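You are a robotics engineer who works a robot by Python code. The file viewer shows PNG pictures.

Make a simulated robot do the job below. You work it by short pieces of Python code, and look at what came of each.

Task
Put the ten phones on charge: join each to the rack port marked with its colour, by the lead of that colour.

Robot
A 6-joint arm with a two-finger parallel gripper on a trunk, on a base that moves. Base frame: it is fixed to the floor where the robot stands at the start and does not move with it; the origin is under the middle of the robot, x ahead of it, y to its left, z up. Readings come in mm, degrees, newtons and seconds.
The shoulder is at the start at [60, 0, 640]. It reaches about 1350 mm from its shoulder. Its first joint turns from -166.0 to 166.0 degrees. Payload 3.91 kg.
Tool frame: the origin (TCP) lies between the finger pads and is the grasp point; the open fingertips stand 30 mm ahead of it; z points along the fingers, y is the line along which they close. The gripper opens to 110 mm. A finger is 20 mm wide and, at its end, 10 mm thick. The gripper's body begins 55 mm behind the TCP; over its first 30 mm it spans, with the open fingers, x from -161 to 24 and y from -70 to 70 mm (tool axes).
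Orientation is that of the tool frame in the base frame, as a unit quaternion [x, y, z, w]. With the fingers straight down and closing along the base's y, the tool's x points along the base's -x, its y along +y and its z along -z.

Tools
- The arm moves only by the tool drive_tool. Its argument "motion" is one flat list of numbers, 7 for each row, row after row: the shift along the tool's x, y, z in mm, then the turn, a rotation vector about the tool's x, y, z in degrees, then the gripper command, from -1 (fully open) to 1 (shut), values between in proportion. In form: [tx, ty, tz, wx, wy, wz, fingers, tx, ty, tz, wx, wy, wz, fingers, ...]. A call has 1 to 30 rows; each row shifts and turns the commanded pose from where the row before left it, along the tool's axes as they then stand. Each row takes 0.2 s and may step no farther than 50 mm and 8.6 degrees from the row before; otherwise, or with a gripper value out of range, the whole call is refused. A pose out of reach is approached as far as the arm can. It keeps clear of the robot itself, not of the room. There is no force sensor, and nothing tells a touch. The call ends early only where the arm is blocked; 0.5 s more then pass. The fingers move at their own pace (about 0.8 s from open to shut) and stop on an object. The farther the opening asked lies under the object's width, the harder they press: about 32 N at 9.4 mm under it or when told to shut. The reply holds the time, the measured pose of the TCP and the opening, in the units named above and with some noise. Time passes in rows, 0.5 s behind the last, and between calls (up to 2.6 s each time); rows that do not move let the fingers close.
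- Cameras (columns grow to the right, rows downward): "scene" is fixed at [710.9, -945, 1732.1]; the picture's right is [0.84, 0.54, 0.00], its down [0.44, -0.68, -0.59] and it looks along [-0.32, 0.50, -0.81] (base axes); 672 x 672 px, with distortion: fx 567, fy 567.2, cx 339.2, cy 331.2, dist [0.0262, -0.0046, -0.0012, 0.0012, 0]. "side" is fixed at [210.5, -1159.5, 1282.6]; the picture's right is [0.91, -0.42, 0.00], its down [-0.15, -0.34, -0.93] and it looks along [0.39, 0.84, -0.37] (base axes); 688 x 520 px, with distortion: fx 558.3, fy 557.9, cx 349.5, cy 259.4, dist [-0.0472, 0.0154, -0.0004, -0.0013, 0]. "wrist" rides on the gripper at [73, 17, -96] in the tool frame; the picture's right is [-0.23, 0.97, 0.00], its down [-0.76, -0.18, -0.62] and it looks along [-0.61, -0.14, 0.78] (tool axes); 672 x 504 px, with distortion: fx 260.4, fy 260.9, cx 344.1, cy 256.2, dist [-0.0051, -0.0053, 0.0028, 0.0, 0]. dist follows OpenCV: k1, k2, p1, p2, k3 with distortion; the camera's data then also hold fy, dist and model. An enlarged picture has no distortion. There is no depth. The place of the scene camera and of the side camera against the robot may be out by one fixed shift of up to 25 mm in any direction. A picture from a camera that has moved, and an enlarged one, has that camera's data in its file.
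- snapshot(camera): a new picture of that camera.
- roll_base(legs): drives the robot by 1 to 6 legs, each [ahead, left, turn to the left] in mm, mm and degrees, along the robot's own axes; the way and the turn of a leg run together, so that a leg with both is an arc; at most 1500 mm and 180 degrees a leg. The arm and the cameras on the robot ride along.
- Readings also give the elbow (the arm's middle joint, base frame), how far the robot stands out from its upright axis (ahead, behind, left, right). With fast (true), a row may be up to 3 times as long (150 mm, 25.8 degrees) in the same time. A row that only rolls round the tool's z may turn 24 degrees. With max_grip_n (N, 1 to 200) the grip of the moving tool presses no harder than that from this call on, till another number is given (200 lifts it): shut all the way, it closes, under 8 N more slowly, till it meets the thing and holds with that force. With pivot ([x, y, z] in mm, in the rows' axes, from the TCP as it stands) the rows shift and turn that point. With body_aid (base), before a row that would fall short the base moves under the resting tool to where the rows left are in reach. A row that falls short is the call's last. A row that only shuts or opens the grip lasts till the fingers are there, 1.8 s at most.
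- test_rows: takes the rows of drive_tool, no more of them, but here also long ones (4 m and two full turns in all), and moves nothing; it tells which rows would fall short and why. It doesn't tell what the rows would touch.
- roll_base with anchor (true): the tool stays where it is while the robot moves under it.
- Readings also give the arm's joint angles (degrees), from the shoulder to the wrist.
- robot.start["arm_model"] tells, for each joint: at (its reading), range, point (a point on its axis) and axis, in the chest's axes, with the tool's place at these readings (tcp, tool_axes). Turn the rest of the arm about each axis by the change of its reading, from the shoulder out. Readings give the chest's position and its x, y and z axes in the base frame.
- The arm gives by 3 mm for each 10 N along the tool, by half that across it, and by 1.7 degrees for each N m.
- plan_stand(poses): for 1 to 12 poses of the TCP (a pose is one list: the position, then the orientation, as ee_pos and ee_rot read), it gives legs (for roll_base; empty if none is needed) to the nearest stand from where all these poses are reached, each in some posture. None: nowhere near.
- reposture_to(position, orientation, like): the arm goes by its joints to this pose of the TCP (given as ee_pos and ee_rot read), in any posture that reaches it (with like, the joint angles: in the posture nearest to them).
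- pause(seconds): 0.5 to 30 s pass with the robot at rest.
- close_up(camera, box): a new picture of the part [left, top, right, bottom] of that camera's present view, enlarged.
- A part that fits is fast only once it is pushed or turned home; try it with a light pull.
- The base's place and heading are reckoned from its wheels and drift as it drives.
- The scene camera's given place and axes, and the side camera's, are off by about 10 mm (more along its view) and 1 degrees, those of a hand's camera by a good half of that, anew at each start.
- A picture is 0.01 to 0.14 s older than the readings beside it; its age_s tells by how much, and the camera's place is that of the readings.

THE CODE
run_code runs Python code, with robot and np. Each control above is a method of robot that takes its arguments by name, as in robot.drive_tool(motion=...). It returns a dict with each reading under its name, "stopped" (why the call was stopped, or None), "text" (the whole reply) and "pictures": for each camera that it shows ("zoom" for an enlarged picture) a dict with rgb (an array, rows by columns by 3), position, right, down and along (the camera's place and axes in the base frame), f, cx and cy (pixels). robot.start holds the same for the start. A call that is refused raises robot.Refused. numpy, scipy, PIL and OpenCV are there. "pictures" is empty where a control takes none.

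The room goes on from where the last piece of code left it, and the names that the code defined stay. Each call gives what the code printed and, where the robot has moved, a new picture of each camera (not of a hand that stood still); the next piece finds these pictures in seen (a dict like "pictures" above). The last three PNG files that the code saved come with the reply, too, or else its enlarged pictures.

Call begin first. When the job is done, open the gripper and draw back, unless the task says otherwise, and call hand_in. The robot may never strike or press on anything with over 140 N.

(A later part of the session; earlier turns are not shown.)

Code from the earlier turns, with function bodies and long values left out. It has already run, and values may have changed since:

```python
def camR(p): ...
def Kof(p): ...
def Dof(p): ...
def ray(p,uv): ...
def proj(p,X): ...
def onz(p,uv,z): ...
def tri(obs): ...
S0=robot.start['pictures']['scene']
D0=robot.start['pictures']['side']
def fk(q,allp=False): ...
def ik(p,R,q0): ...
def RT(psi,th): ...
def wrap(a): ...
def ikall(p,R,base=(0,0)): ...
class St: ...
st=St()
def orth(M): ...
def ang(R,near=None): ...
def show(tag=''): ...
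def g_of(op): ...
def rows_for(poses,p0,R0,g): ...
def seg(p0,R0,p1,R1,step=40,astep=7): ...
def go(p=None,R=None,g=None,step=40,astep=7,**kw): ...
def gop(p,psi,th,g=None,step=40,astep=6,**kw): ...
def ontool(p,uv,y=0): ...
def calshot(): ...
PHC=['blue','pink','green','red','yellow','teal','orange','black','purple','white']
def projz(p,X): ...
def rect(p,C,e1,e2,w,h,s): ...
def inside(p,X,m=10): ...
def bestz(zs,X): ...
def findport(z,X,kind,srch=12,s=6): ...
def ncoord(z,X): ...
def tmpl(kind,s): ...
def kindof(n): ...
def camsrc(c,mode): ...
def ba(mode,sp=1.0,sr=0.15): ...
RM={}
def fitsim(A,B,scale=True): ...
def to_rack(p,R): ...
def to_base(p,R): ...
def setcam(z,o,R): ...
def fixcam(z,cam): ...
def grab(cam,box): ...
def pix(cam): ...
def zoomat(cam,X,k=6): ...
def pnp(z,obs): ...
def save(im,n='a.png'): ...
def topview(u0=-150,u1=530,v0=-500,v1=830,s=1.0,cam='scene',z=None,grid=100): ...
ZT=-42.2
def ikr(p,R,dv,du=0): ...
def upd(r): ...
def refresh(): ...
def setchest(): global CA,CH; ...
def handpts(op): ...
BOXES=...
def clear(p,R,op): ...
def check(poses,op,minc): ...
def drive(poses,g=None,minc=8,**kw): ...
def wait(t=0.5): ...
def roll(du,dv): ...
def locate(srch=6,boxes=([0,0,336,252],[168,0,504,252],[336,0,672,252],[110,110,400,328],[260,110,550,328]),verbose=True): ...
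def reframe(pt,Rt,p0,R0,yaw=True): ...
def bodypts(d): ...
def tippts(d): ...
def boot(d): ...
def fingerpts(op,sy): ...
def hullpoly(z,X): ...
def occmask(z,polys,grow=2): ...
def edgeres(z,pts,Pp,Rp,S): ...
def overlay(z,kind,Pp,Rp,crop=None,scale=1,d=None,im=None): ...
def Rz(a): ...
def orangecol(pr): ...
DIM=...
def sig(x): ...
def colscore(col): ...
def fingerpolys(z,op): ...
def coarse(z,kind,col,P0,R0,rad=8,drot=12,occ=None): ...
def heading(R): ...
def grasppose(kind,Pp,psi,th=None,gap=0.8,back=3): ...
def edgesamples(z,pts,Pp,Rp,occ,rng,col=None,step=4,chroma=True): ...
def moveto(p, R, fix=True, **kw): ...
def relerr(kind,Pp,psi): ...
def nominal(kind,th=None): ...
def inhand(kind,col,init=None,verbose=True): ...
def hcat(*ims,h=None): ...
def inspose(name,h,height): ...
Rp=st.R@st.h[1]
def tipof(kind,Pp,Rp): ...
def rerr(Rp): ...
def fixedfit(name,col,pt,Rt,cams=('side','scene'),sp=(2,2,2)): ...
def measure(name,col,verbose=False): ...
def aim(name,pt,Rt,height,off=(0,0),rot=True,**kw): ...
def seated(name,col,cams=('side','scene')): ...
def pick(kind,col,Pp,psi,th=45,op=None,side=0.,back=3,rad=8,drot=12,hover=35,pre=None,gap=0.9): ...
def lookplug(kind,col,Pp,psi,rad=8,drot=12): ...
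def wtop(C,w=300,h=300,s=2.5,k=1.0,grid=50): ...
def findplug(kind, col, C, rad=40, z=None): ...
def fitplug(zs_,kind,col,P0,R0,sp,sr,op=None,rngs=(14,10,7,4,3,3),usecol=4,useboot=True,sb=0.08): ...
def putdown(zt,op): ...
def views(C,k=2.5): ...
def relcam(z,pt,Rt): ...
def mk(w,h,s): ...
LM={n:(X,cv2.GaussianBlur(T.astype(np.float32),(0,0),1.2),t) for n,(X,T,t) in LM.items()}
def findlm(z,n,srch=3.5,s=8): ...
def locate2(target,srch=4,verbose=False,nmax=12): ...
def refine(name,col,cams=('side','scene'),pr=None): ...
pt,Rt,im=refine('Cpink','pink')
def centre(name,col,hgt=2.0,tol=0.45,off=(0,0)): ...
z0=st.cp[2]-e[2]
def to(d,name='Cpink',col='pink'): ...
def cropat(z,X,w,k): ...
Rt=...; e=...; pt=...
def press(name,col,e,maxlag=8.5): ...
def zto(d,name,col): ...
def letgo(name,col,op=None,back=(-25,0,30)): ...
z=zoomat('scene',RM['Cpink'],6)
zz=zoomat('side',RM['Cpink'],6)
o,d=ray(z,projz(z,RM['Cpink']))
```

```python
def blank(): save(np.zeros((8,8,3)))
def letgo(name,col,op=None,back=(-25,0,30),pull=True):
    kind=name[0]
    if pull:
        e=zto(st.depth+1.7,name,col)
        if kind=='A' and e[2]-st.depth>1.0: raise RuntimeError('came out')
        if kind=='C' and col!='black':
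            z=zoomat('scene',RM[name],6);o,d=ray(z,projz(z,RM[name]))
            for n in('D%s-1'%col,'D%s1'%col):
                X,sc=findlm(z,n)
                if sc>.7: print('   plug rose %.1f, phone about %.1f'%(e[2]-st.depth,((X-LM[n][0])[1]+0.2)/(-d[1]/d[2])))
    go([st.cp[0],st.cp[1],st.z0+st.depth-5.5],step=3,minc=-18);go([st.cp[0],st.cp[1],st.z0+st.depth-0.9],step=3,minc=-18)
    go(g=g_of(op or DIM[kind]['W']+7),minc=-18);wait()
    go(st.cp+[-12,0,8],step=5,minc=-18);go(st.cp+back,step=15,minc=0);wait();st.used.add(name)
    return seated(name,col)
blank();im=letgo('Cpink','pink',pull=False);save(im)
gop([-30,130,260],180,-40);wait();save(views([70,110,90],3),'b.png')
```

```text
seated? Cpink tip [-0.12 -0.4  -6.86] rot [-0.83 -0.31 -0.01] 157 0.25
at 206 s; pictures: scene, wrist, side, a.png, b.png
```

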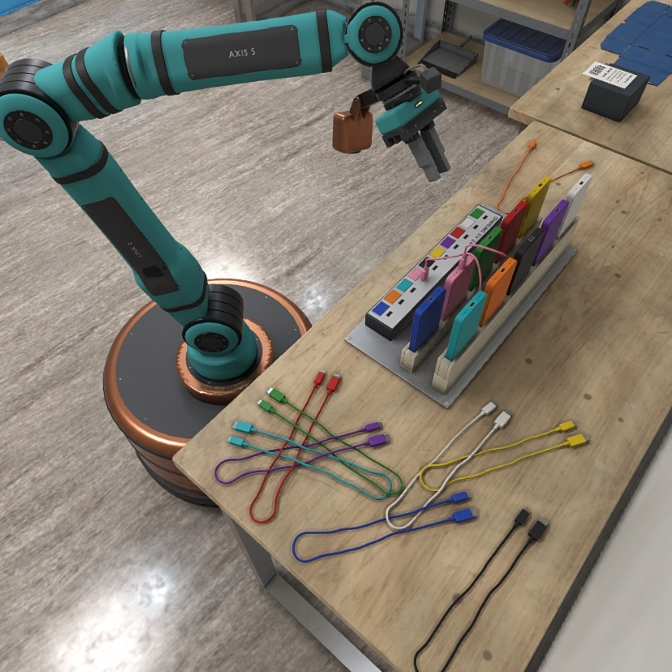

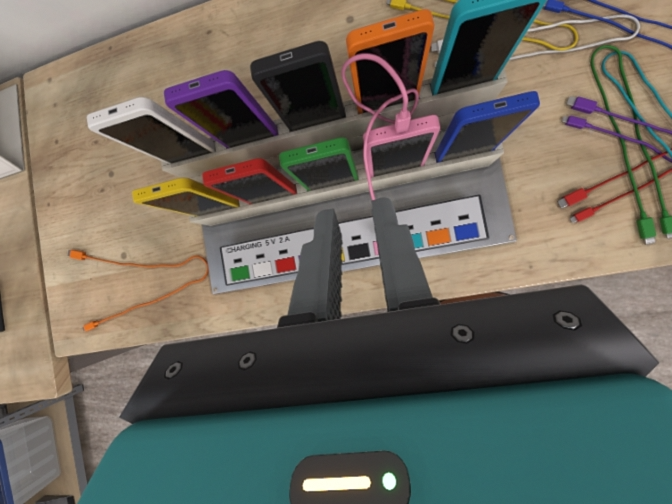

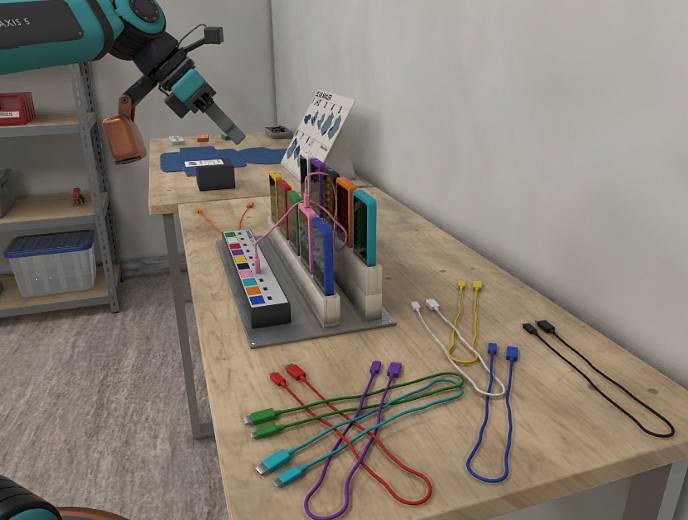

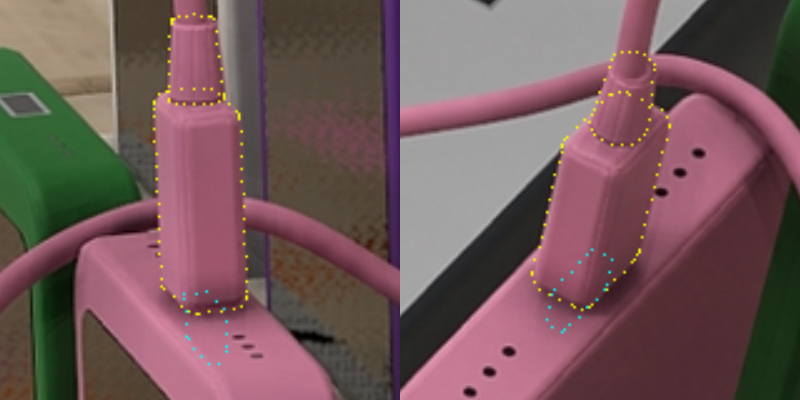

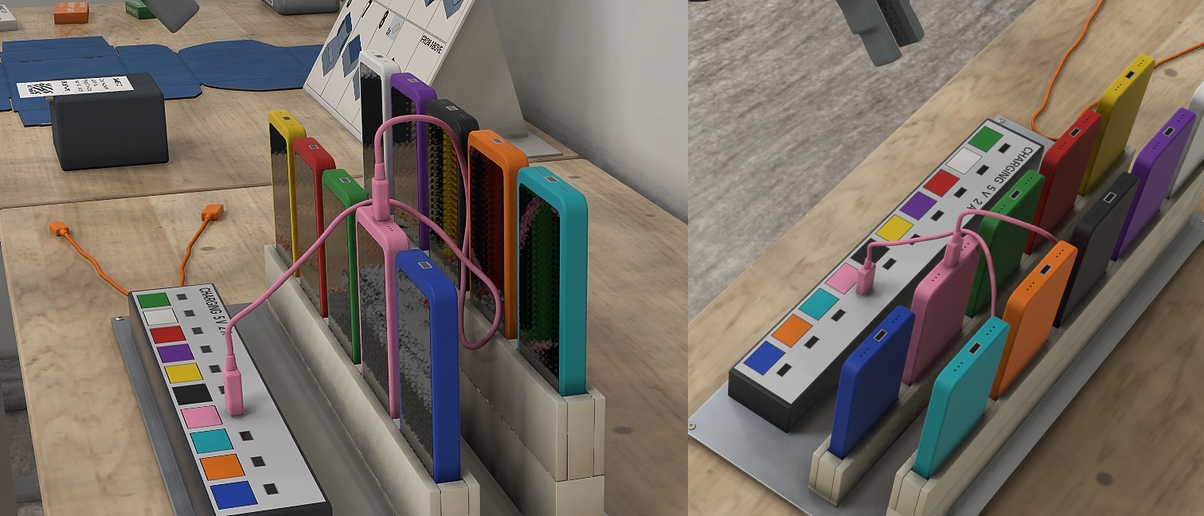

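```python
blank()
gop([0,450,260],120,0);gop([60,660,110],80,10);wait()
Pp,psi=findplug('A','orange',[79,702],20)
im=pick('A','orange',Pp,psi,th=35,op=26,back=5);save(im)
gop(st.cp+[20,-20,70],60,30,step=20)
gop([230,600,90],10,25,step=20)
gop([350,430,70],-40,25,step=20)
gop([385,230,20],-60,35,step=20);wait();show()
save(topview(-150,530,300,830),'b.png')
```

```text
find A orange [ 75.  693.5 -37.7] 68 0.64
look A orange [ 76.23 694.55 -37.99] psi 69.1 score 0.57 135 0.25
look A orange [ 75.64 693.9  -38.33] psi 69.1 score 0.52 129 0.26
look A orange [ 76.86 694.47 -38.68] psi 69.2 score 0.00 122 0.24
  to go [ 0.63 -0.61 -0.85]
  opening 14.8
inhand dp [ 1.87 -0.03  0.76] dr [ -0.1  -10.82   0.25] 81 0.2 op 14.8
 p [385.48 228.37  17.53] ang [-59.9   35.07  -0.43] op 14.9 q [-24.6  29.    0.   71.6 -35.5  81.8  96.5] err [ 0.48 -1.63 -2.47] stopped None
at 230 s; pictures: scene, wrist, side, a.png, b.png
```

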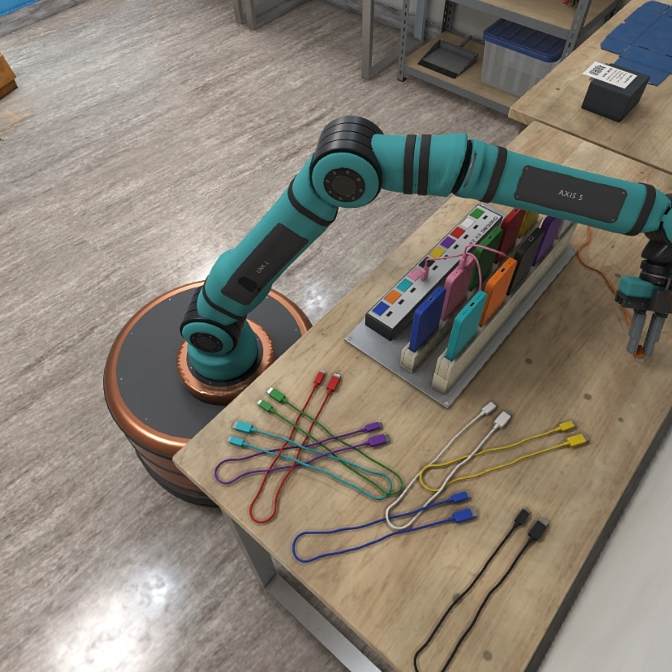

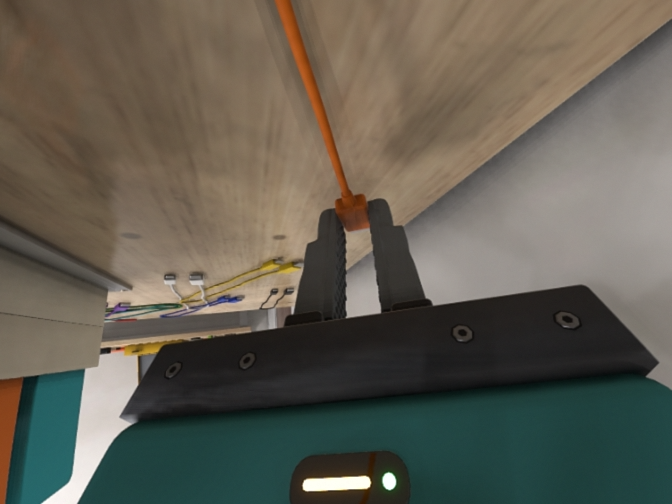

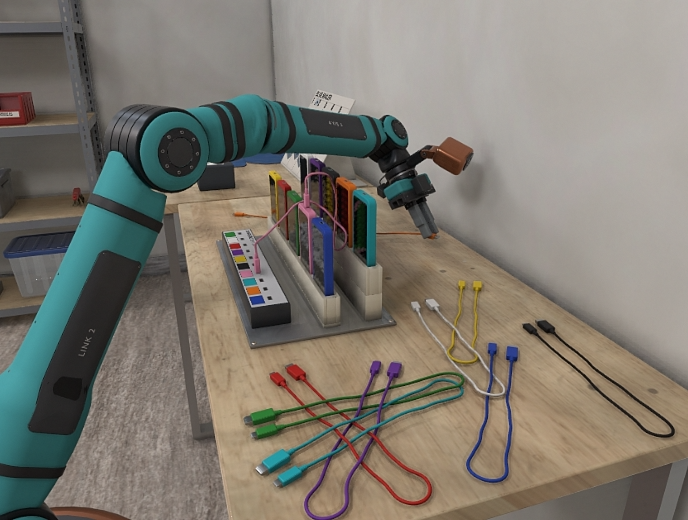

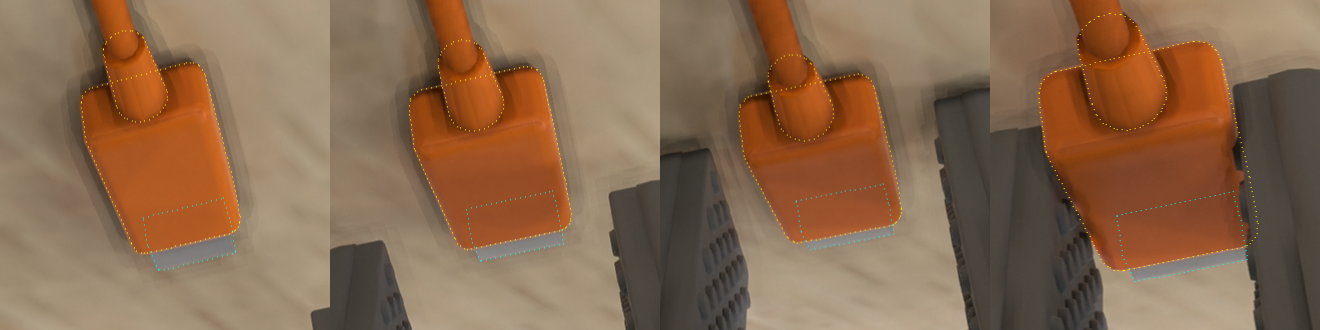

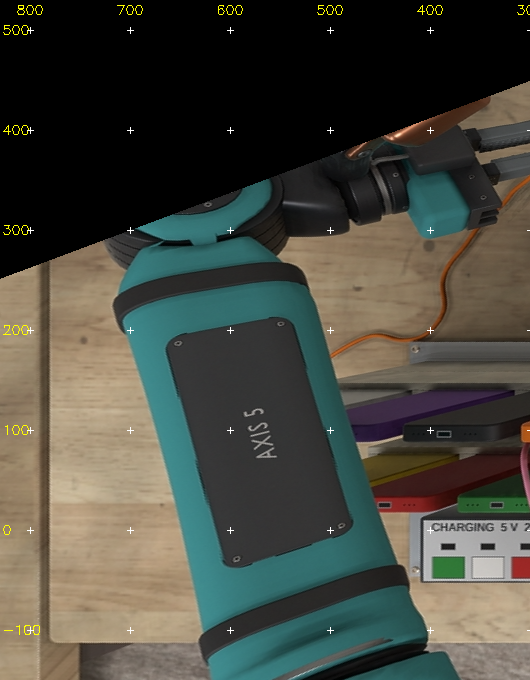

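```python
blank()
def armclear(q):
    _,_,pts=fk(q,True);pts=(pts-st.Tt)@st.TR
    X=np.array([pts[3]+(pts[4]-pts[3])*t for t in np.linspace(-0.3,1,14)]);best=(1e9,None)
    for n,(a,b) in BOXES.items():
        b=np.array(b,float)+([0,0,45] if n in('front','back') else 0)
        dd=np.linalg.norm(np.maximum(np.maximum(np.array(a)-X,X-b),0),axis=1).min()-60
        if dd<best[0]: best=(dd,n)
    return best
def check(poses,op,minc):
    setchest();q=st.q.copy()
    for k,(p,R) in enumerate(poses):
        c=clear(p,R,op)
        if c[0]<minc: raise RuntimeError('clearance %s at row %d %s'%(c,k,p))
        q2,ok=ik(*to_base(p,R),q)
        if not ok or np.abs(q2-q).max()>45: raise RuntimeError('ik row %d %s %s'%(k,p,q2))
        q=q2;c=armclear(q)
        if c[0]<st.armc: raise RuntimeError('arm clearance %s at row %d %s'%(c,k,p))
    return q
st.armc=0
setchest();print(armclear(st.q),(fk(st.q,True)[2]-st.Tt)@st.TR)
for p,ps,th in [([410,125,-11],-80,35),([410,125,20],-80,20),([410,125,-11],-80,20)]:
    q,ok=ik(*to_base(np.array(p,float),RT(ps,th)),st.q);print(q,ok,armclear(q))
```

```text
(np.float64(-46.107702698272256), 'back') [[-427.59 -114.7  -400.86]
 [-427.02 -114.09 -250.86]
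 [-143.57   55.72  243.41]
 [  11.68  148.12  255.77]
 [ 325.73  334.89  185.4 ]
 [ 345.63  299.83  128.17]]
[-17.26  30.89   0.    71.55 -33.82  87.08 108.17] True (np.float64(-52.45845867465559), 'back')
[-14.24  29.23   0.    68.42 -19.54  86.07 102.43] True (np.float64(-18.223503770730332), 'back')
[-14.24  29.5    0.    71.22 -19.64  83.17 103.47] True (np.float64(-35.42813686622543), 'back')
at 230 s; pictures: a.png
```

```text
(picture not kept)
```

```python
blank();st.armc=-60
gop([385,228,70],-60,20,step=15)
for p,ps,th in [([410,125,-4],-80,5),([410,125,-4],-90,0)]:
    q,ok=ik(*to_base(np.array(p,float),RT(ps,th)),st.q);print(q,ok,armclear(q))
st.armc=-25
gop([415,110,40],-80,5,step=15)
wait();Pp=st.p+st.R@st.h[0];Rp=st.R@st.h[1];low=(np.vstack([bodypts(DIM['A']),tippts(DIM['A'])])@Rp.T+Pp)[:,2].min();print(low-ZT)
go(st.cp+[0,0,-(low-ZT)+1.5],step=10,minc=0);go(g=g_of(28),minc=0);wait();go(st.cp+[0,0,120],minc=0)
st.armc=0
gop([330,-100,230],0,0);wait()
def phonecheck():
    for c in PHC:
        z=zoomat('scene',RM['C'+c],6);out=[]
        for n in('C'+c,'D%s-1'%c,'D%s1'%c):
            if n in LM and n not in st.used:
                X,sc=findlm(z,n)
                if sc>.7: out.append((X-LM[n][0])[:2])
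        print(c,np.mean(out,0) if out else None,end='; ')
    print()
phonecheck();save(topview(-150,530,0,830))
```

```text
[-10.86  28.45   0.    70.98  -4.84  80.94  97.8 ] True (np.float64(-22.68735186871183), 'back')
[ -9.69  28.22   0.    71.27   0.19  80.24 105.81] True (np.float64(-21.668906304490918), 'back')
Traceback (most recent call last):
  File "code52", line 6, in <module>
    gop([415,110,40],-80,5,step=15)
    ~~~^^^^^^^^^^^^^^^^^^^^^^^^^^^^
  File "code6", line 11, in gop
    r=drive(poses,g,**kw);st.psi=psi;return r
  File "code17", line 46, in drive
    check(poses,op,minc)
    ~~~~~^^^^^^^^^^^^^^^
  File "code51", line 14, in check
    if c[0]<minc: raise RuntimeError('clearance %s at row %d %s'%(c,k,p))
                  ^^^^^^^^^^^^^^^^^^^^^^^^^^^^^^^^^^^^^^^^^^^^^^^^^^^^^^^
RuntimeError: clearance (np.float64(7.123868642117543), 'wall', array([-162.,   38.,  -81.])) at row 1 [391.67 201.78  63.33]
at 231 s; pictures: scene, wrist, side, a.png
```

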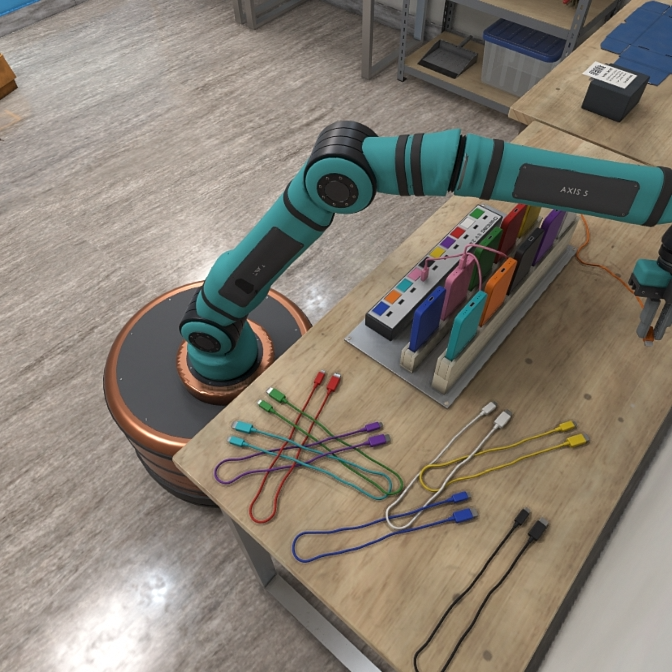

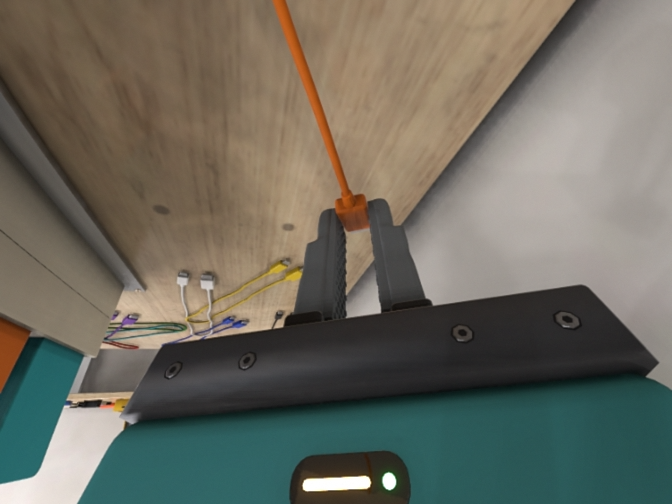

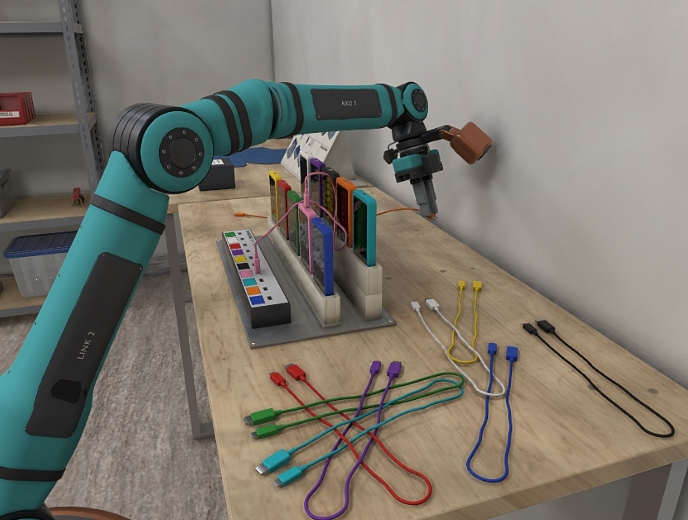

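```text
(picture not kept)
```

```python
blank();st.armc=0
gop([370,150,80],-90,15,step=20)
gop([370,20,90],-90,15,step=20);wait()
a=zoomat('side',[150,500,ZT],3)['rgb']
gop([300,150,170],-20,15,step=25)
gop([300,400,150],50,20,step=25)
gop([290,640,40],75,30,step=25);wait()
save(a);save(grab('wrist',[0,0,672,504])['rgb'],'b.png');setchest();print(armclear(st.q),st.q)
```

```text
Traceback (most recent call last):
  File "code53", line 7, in <module>
    gop([290,640,40],75,30,step=25);wait()
    ~~~^^^^^^^^^^^^^^^^^^^^^^^^^^^^
  File "code6", line 11, in gop
    r=drive(poses,g,**kw);st.psi=psi;return r
  File "code17", line 46, in drive
    check(poses,op,minc)
    ~~~~~^^^^^^^^^^^^^^^
  File "code51", line 18, in check
    if c[0]<st.armc: raise RuntimeError('arm clearance %s at row %d %s'%(c,k,p))
                     ^^^^^^^^^^^^^^^^^^^^^^^^^^^^^^^^^^^^^^^^^^^^^^^^^^^^^^^^^^^
RuntimeError: arm clearance (np.float64(-0.5700039279850628), 'back') at row 6 [293.64 552.73  80.  ]
at 242 s; pictures: scene, wrist, side, a.png
```

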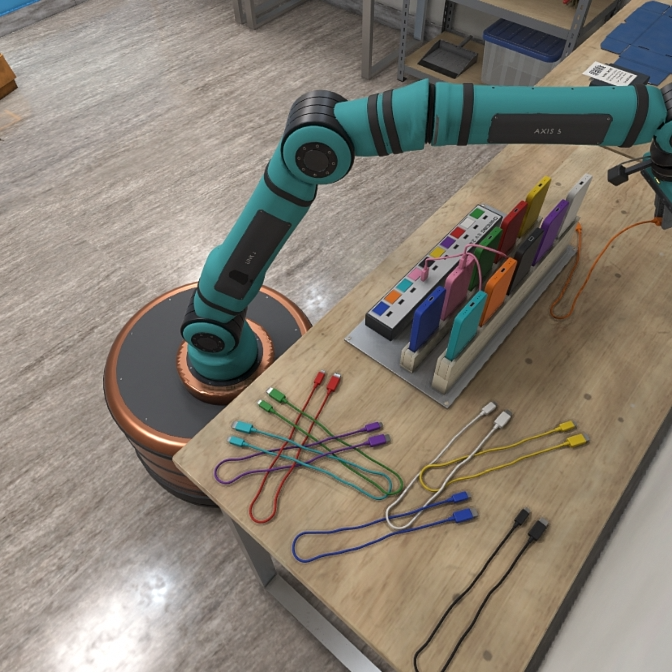

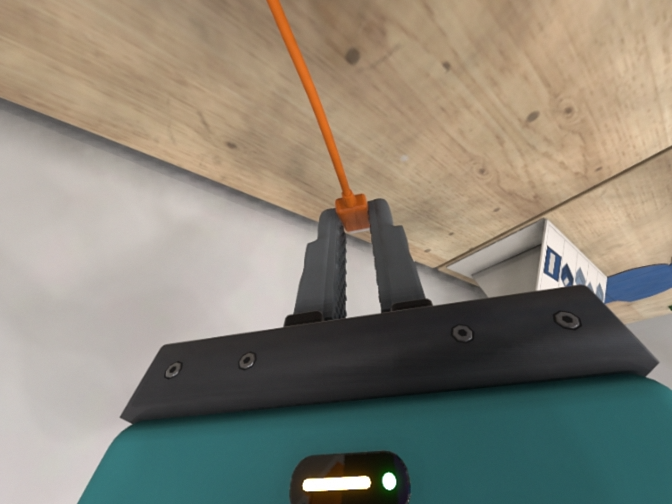

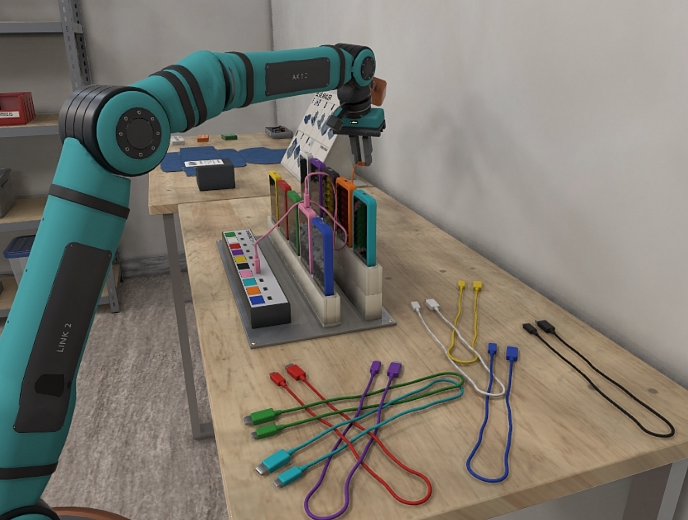

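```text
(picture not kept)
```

```python
blank()
Sc=fixcam(S0,'scene');Sd=fixcam(D0,'side')
print('box',onz(Sc,(583,108),ZT),onz(Sc,(621,124),ZT),onz(Sc,(645,92),ZT),'side',onz(Sd,(199,191),ZT),onz(Sd,(235,189),ZT))
print('stand',onz(Sd,(280,163),ZT),onz(Sd,(305,183),ZT),onz(Sd,(352,176),ZT),onz(Sd,(362,183),ZT))
o,d=ray(Sd,(355,101));print([o+d*(v-o[1])/d[1] for v in(820,860,900)])
for p,ps,th in [([180,680,-6],80,15),([200,690,-6],90,15),([170,660,-6],90,20)]:
    q,ok=ik(*to_base(np.array(p,float),RT(ps,th)),st.q);print(q,ok,armclear(q))
```

```text
box [-40.28 917.02 -42.2 ] [ 68.22 910.08 -42.2 ] [  56.42 1089.32  -42.2 ] side [-47.01 918.42 -42.2 ] [ 61.28 905.22 -42.2 ]
stand [ 274.36 1247.26  -42.2 ] [285.5  907.17 -42.2 ] [459.95 950.63 -42.2 ] [458.46 845.49 -42.2 ]
[array([426.61, 820.  , 217.47]), array([440.3 , 860.  , 213.36]), array([453.99, 900.  , 209.25])]
[-44.95  37.88   0.    56.01   7.55  72.74 -30.3 ] True (np.float64(19.293502139468217), 'front')
[-43.95  41.47   0.    49.7    9.83  77.09 -41.13] True (np.float64(2.920994785352832), 'front')
[-43.5   34.17   0.    62.91  13.87  67.71 -43.93] True (np.float64(7.816799088818556), 'front')
at 242 s; pictures: a.png
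```

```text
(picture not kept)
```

```python
blank()
BOXES['stand']=([255,835,-80],[490,1300,240]);BOXES['printer']=([-60,895,-80],[80,1100,60])
gop([200,640,140],80,15,step=25)
gop([170,660,30],80,15,step=20);wait()
def laydown(kind,op):
    Pp=st.p+st.R@st.h[0];Rp=st.R@st.h[1];low=(np.vstack([bodypts(DIM[kind]),tippts(DIM[kind])])@Rp.T+Pp)[:,2].min()
    low=min(low,(handpts(st.op)@st.R.T+st.p)[:,2].min())
    go(st.cp+[0,0,-(low-ZT)+1.5],step=10,minc=-3);go(g=g_of(op),minc=-3);wait();go(st.cp+[0,0,100],minc=-3)
laydown('A',28)
gop([100,500,280],80,0);gop([100,-150,280],80,0);wait()
def phonecheck():
    for c in PHC:
        z=zoomat('scene',RM['C'+c],6);out=[]
        for n in('C'+c,'D%s-1'%c,'D%s1'%c):
            if n in LM and n not in st.used:
                X,sc=findlm(z,n)
                if sc>.7: out.append((X-LM[n][0])[:2])
        print(c,np.mean(out,0) if out else None,end='; ')
    print()
gop([-150,-250,250],80,0);wait()
phonecheck();save(topview(-150,530,-500,830))
```

```text
blue [ 0.05 -0.17]; pink [-0.   -0.19]; green [ 0.08 -0.19]; red [-0.01 -0.23]; yellow [-0.04 -0.27]; teal [ 0.11 -0.19]; orange [ 0.1  -0.25]; black [ 0.08 -0.  ]; purple [ 0.12 -0.32]; white [ 0.02 -0.35];
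at 261 s; pictures: scene, wrist, side, a.png
```

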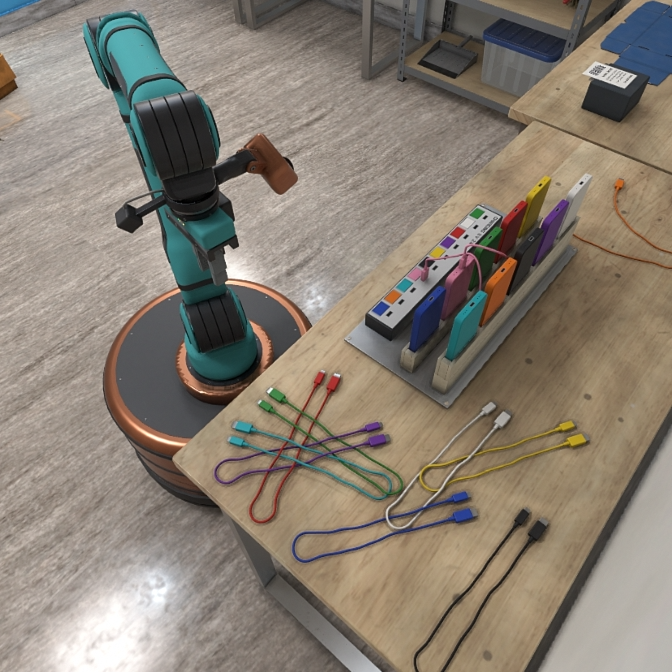

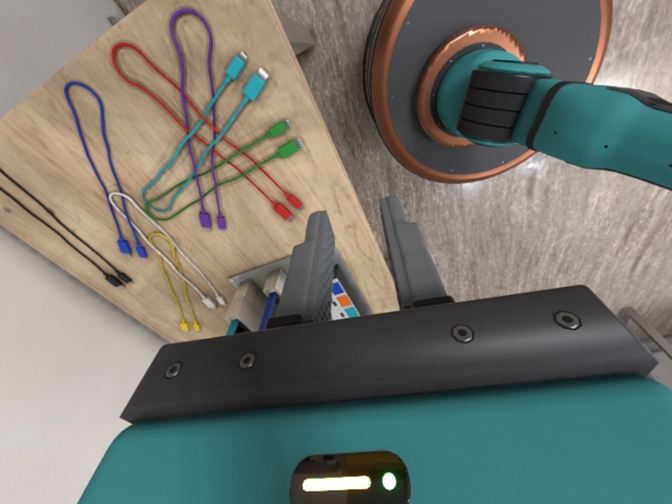

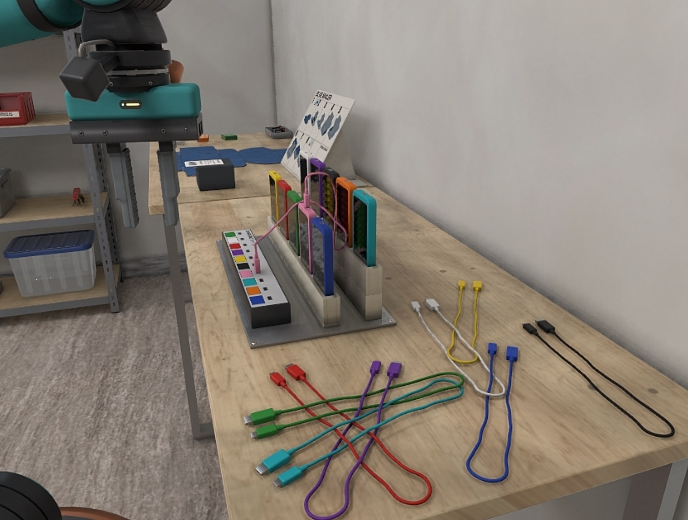

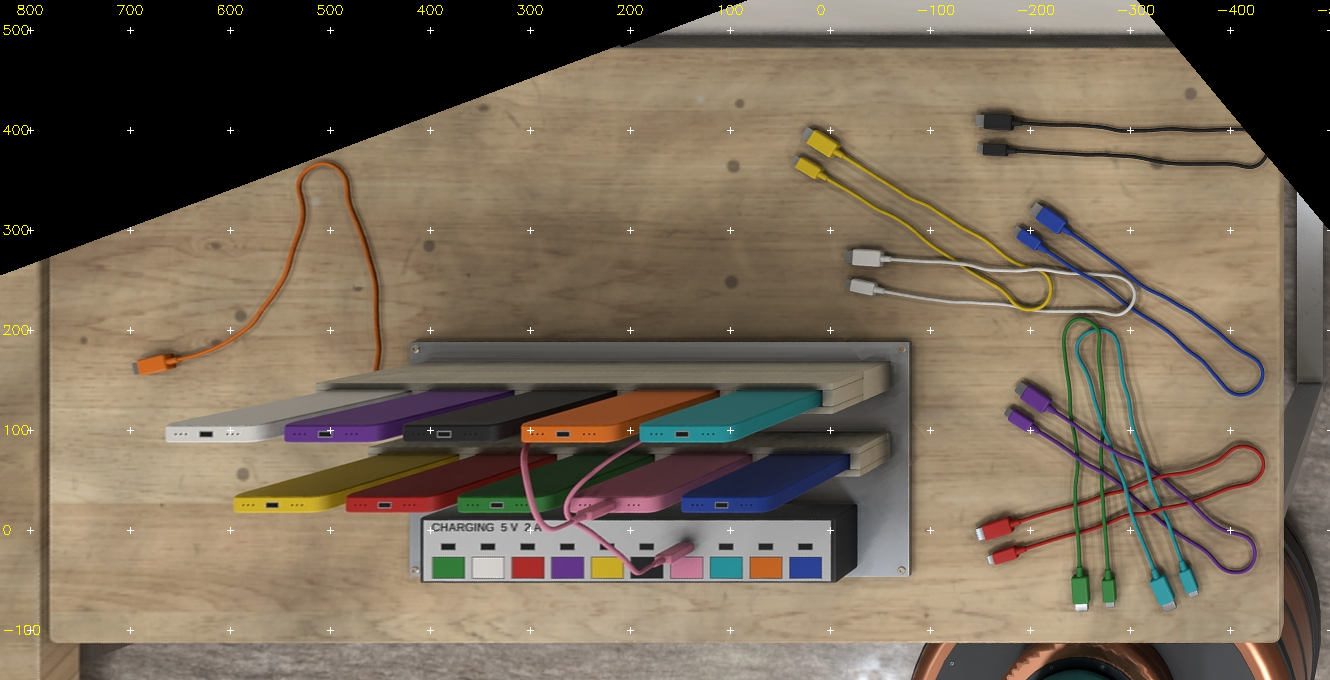

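```python
blank()
for n in LM:
    if n[0]=='D': LM[n][0][2]=RM['C'+n[1:].replace('-1','').replace('1','')][2]-0.05
gop([250,-220,200],88,10);gop([385,-190,80],88,15);wait()
Pp,psi=findplug('A','black',[409,-169],10);Pc,psc=findplug('C','black',[381,-164],6)
def gapto(kind,Pp,psi,k2,P2,ps2):
    B=(np.vstack([bodypts(DIM[k2]),tippts(DIM[k2])])@Rz(ps2).T+P2-Pp)@Rz(psi);B=B[(B[:,0]>-16)&(B[:,0]<10)]
    return B[np.abs(B[:,1]).argmin(),1] if len(B) else None
Pp,psi,a=lookplug('A','black',Pp,psi);Pc,psc,b=lookplug('C','black',Pc,psc);print(gapto('A',Pp,psi,'C',Pc,psc));save(np.hstack([a,b]))
```

```text
find A black [ 409.5 -168.5  -37.7] 88 0.58
find C black [ 382.  -165.   -38.2] 88 0.62
look A black [ 409.52 -166.79  -39.48] psi 87.0 score 0.51 188 0.19
look C black [ 381.52 -163.58  -39.53] psi 87.0 score 0.56 159 0.25
21.937646955449374
at 266 s; pictures: scene, wrist, side, a.png
```

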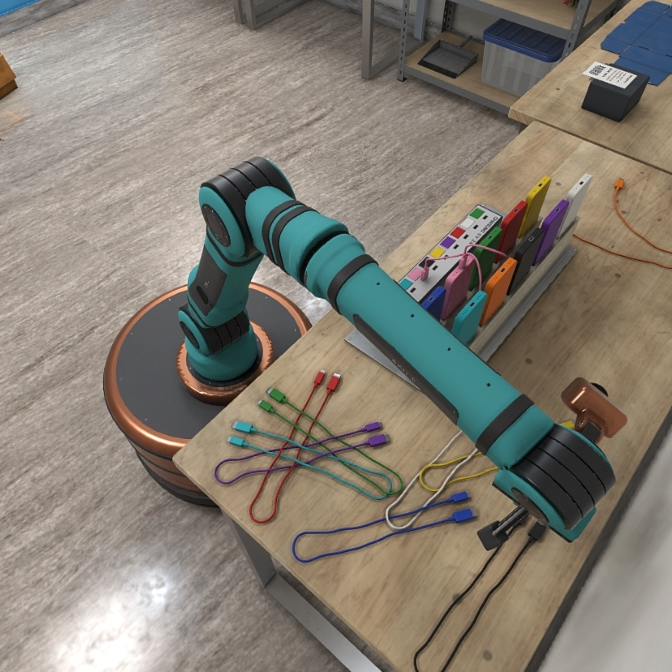

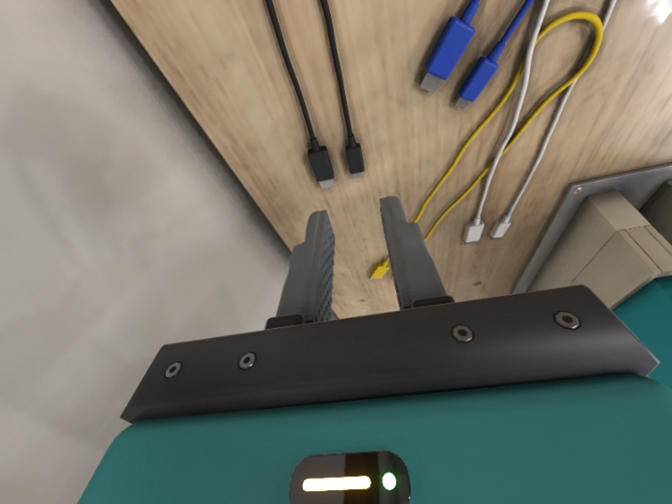

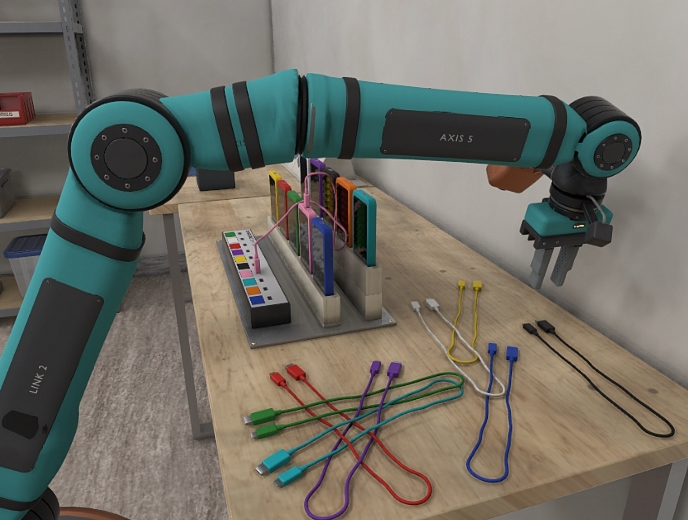

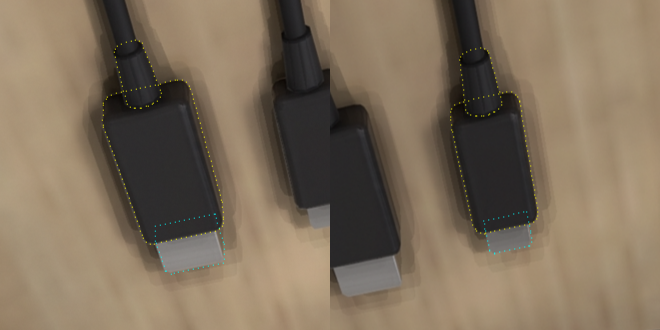

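```python
blank()
im=pick('A','black',Pp,psi,op=22,side=-1.0,back=3.5);save(im);st.h0=st.h
gop(st.cp+[-20,-30,90],87,45,step=20)
gop([300,-290,300],80,55,step=25)
gop([200,-270,520],70,70,step=25);wait(1);show()
save(zoomat('side',[230,-290,200],1.3)['rgb'],'b.png')
```

```text
look A black [ 408.71 -166.62  -37.94] psi 87.2 score 0.47 125 0.32
look A black [ 409.67 -166.19  -37.42] psi 87.2 score 0.44 115 0.26
look A black [ 409.34 -166.08  -37.15] psi 87.0 score 0.00 107 0.13
  to go [-0.29  0.6  -0.29]
  opening 14.9
inhand dp [-0.   -0.    0.72] dr [-0.15  0.22 -0.53] 72 0.12 op 14.9
 p [ 199.77 -271.64  517.29] ang [70.01 70.08 -0.09] op 14.8 q [ 37.1  12.3   0.   53.   75.6 107.7 -69.8] err [-0.23 -1.64 -2.71] stopped None
at 283 s; pictures: scene, wrist, side, a.png, b.png
```

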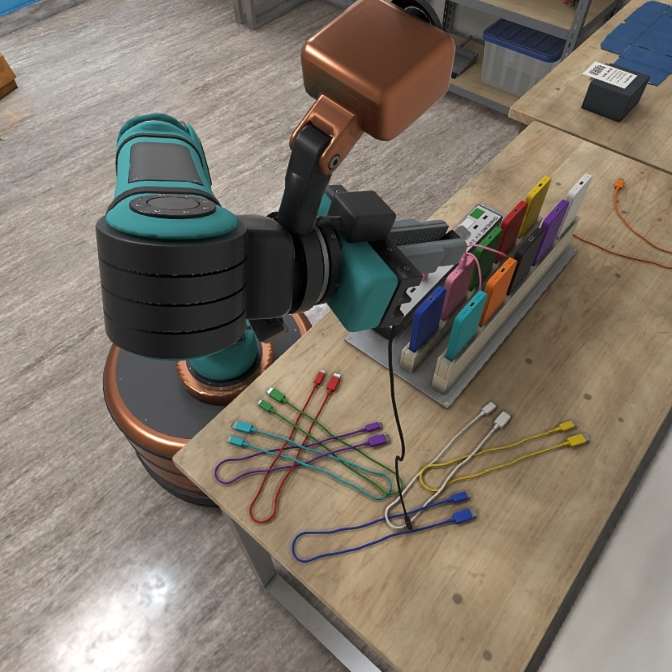

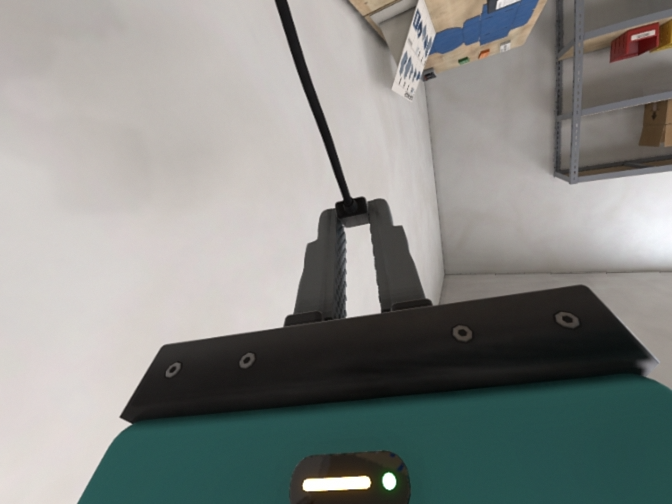

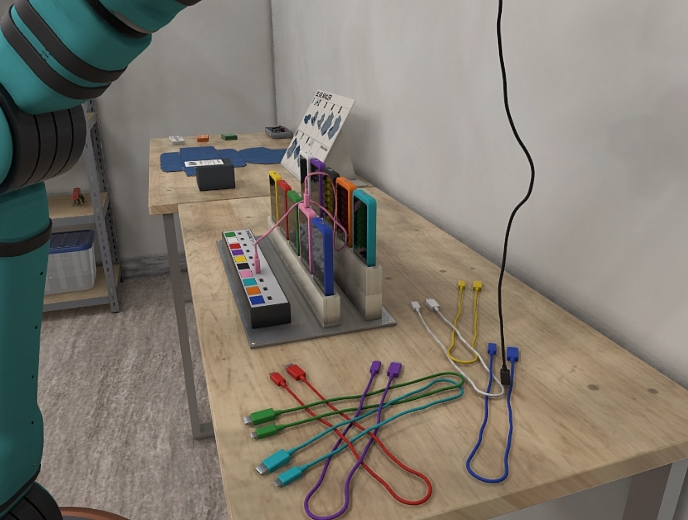

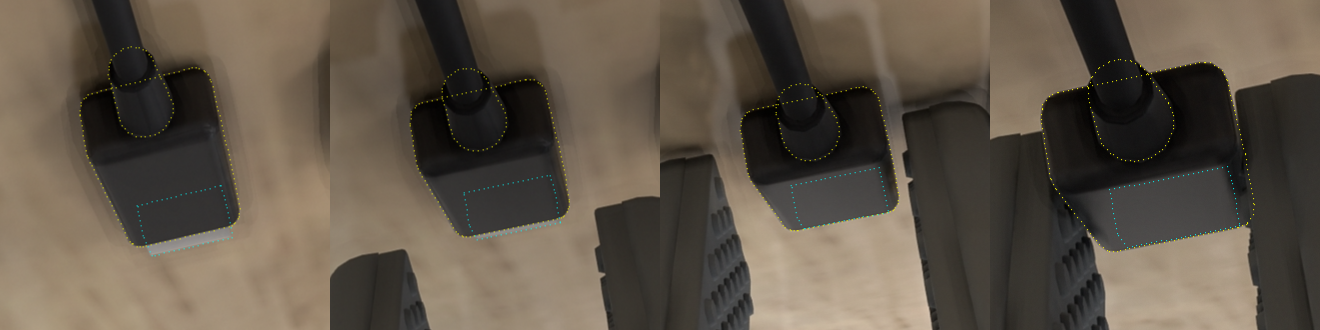

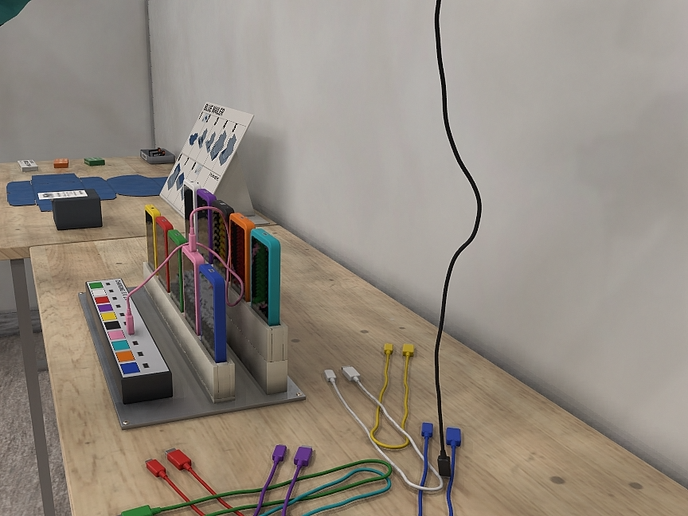

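```python
blank()
gop([190,-265,590],60,75,step=20)
gop([-70,-120,590],30,75,step=25)
gop([-80,300,590],70,80,step=25)
gop([-40,620,540],90,85,step=20);wait(2);show()
save(views([0,560,100],2.2))
```

```text
p [-41.17 619.19 536.47] ang [90.19 84.6   0.02] op 14.8 q [-47.8  11.1   0.   58.3  58.   43.9 -53. ] err [-1.17 -0.81 -3.53] stopped None
at 300 s; pictures: scene, wrist, side, a.png
```

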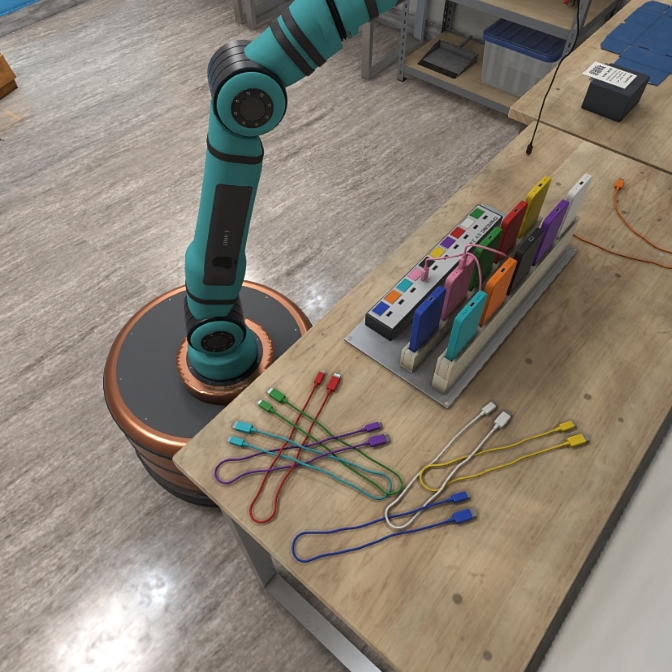

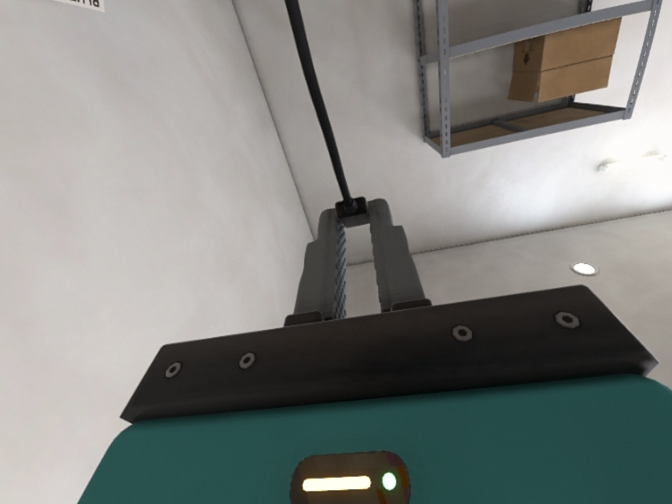

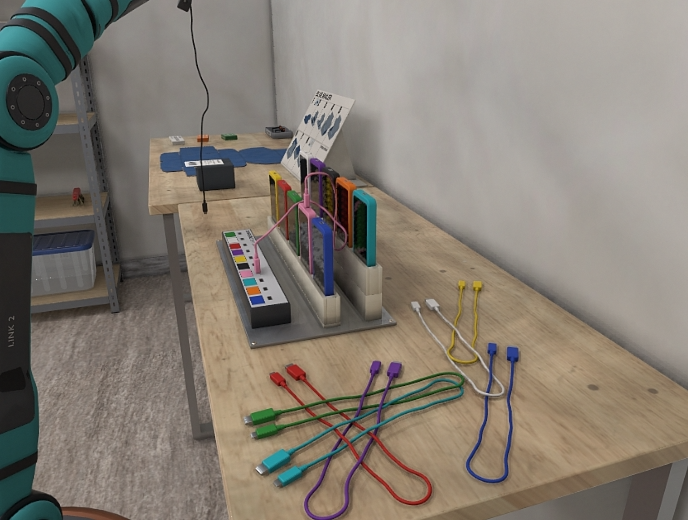

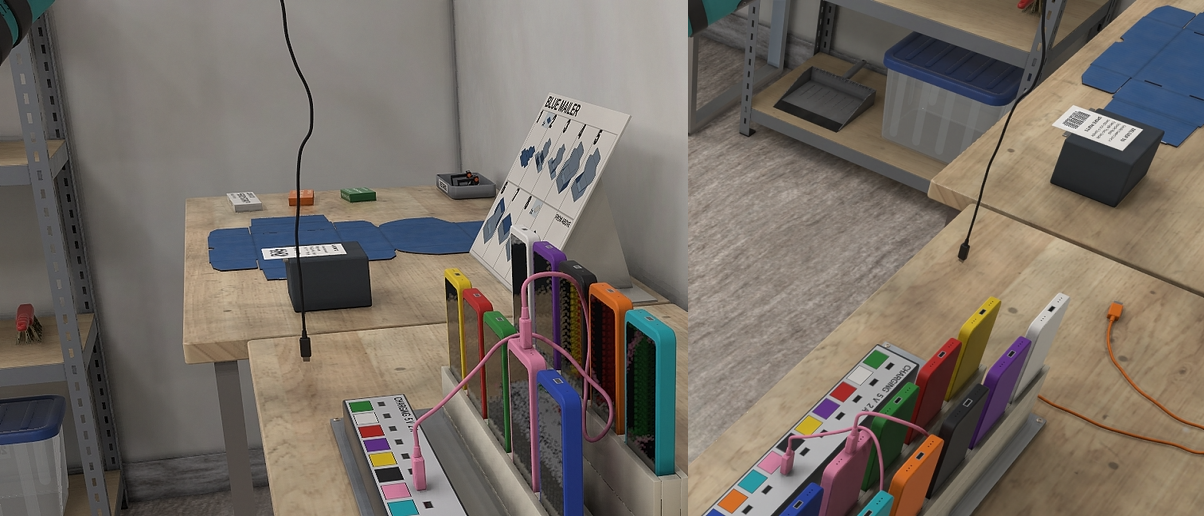

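```python
blank()
def layleft(name,du=0,v0=640):
    gop([-5+du,v0,525],90,80,step=10);wait(1)
    gop([-5+du,v0-60,470],90,70,step=10)
    gop([-5+du,v0-150,360],90,45,step=15)
    vp=RM[name][1]
    gop([-20+du,max(vp+30,v0-260),230],130,5,step=15,astep=5)
    gop([-45,vp+max(0,(300-vp)*.5),150],180,-45,step=15,astep=5)
    p,R=inspose(name,st.h,30);go(p,R,step=12);wait()
layleft('Ablack')
pt,Rt,im=refine('Ablack','black');pt,Rt,e=measure('Ablack','black',True)
save(im);save(views([0,430,0],3),'b.png')
```

```text
refine x [-0.88  0.03  0.18  0.09 -0.53  0.03 -0.03 -0.01 -0.04] [71, 47, 55] 0.19
  marks ['Ateal', 'Apurple', 'Steal', 'Spurple', 'Aorange', 'Ared', 'Sorange', 'Sred', 'Ablue', 'Awhite', 'Sblue', 'Swhite'] e [0.58 0.65 0.85 0.63 0.59 0.64 0.4  1.49 0.94 1.22 1.01 1.  ] dp [-0.82  1.71  0.42] dr [ 0.05  0.23 -0.05]
  wrist: tip [-3.19 -2.05 28.5 ] rot [-0.32  0.9  -0.16]
at 320 s; pictures: scene, wrist, side, a.png, b.png
```

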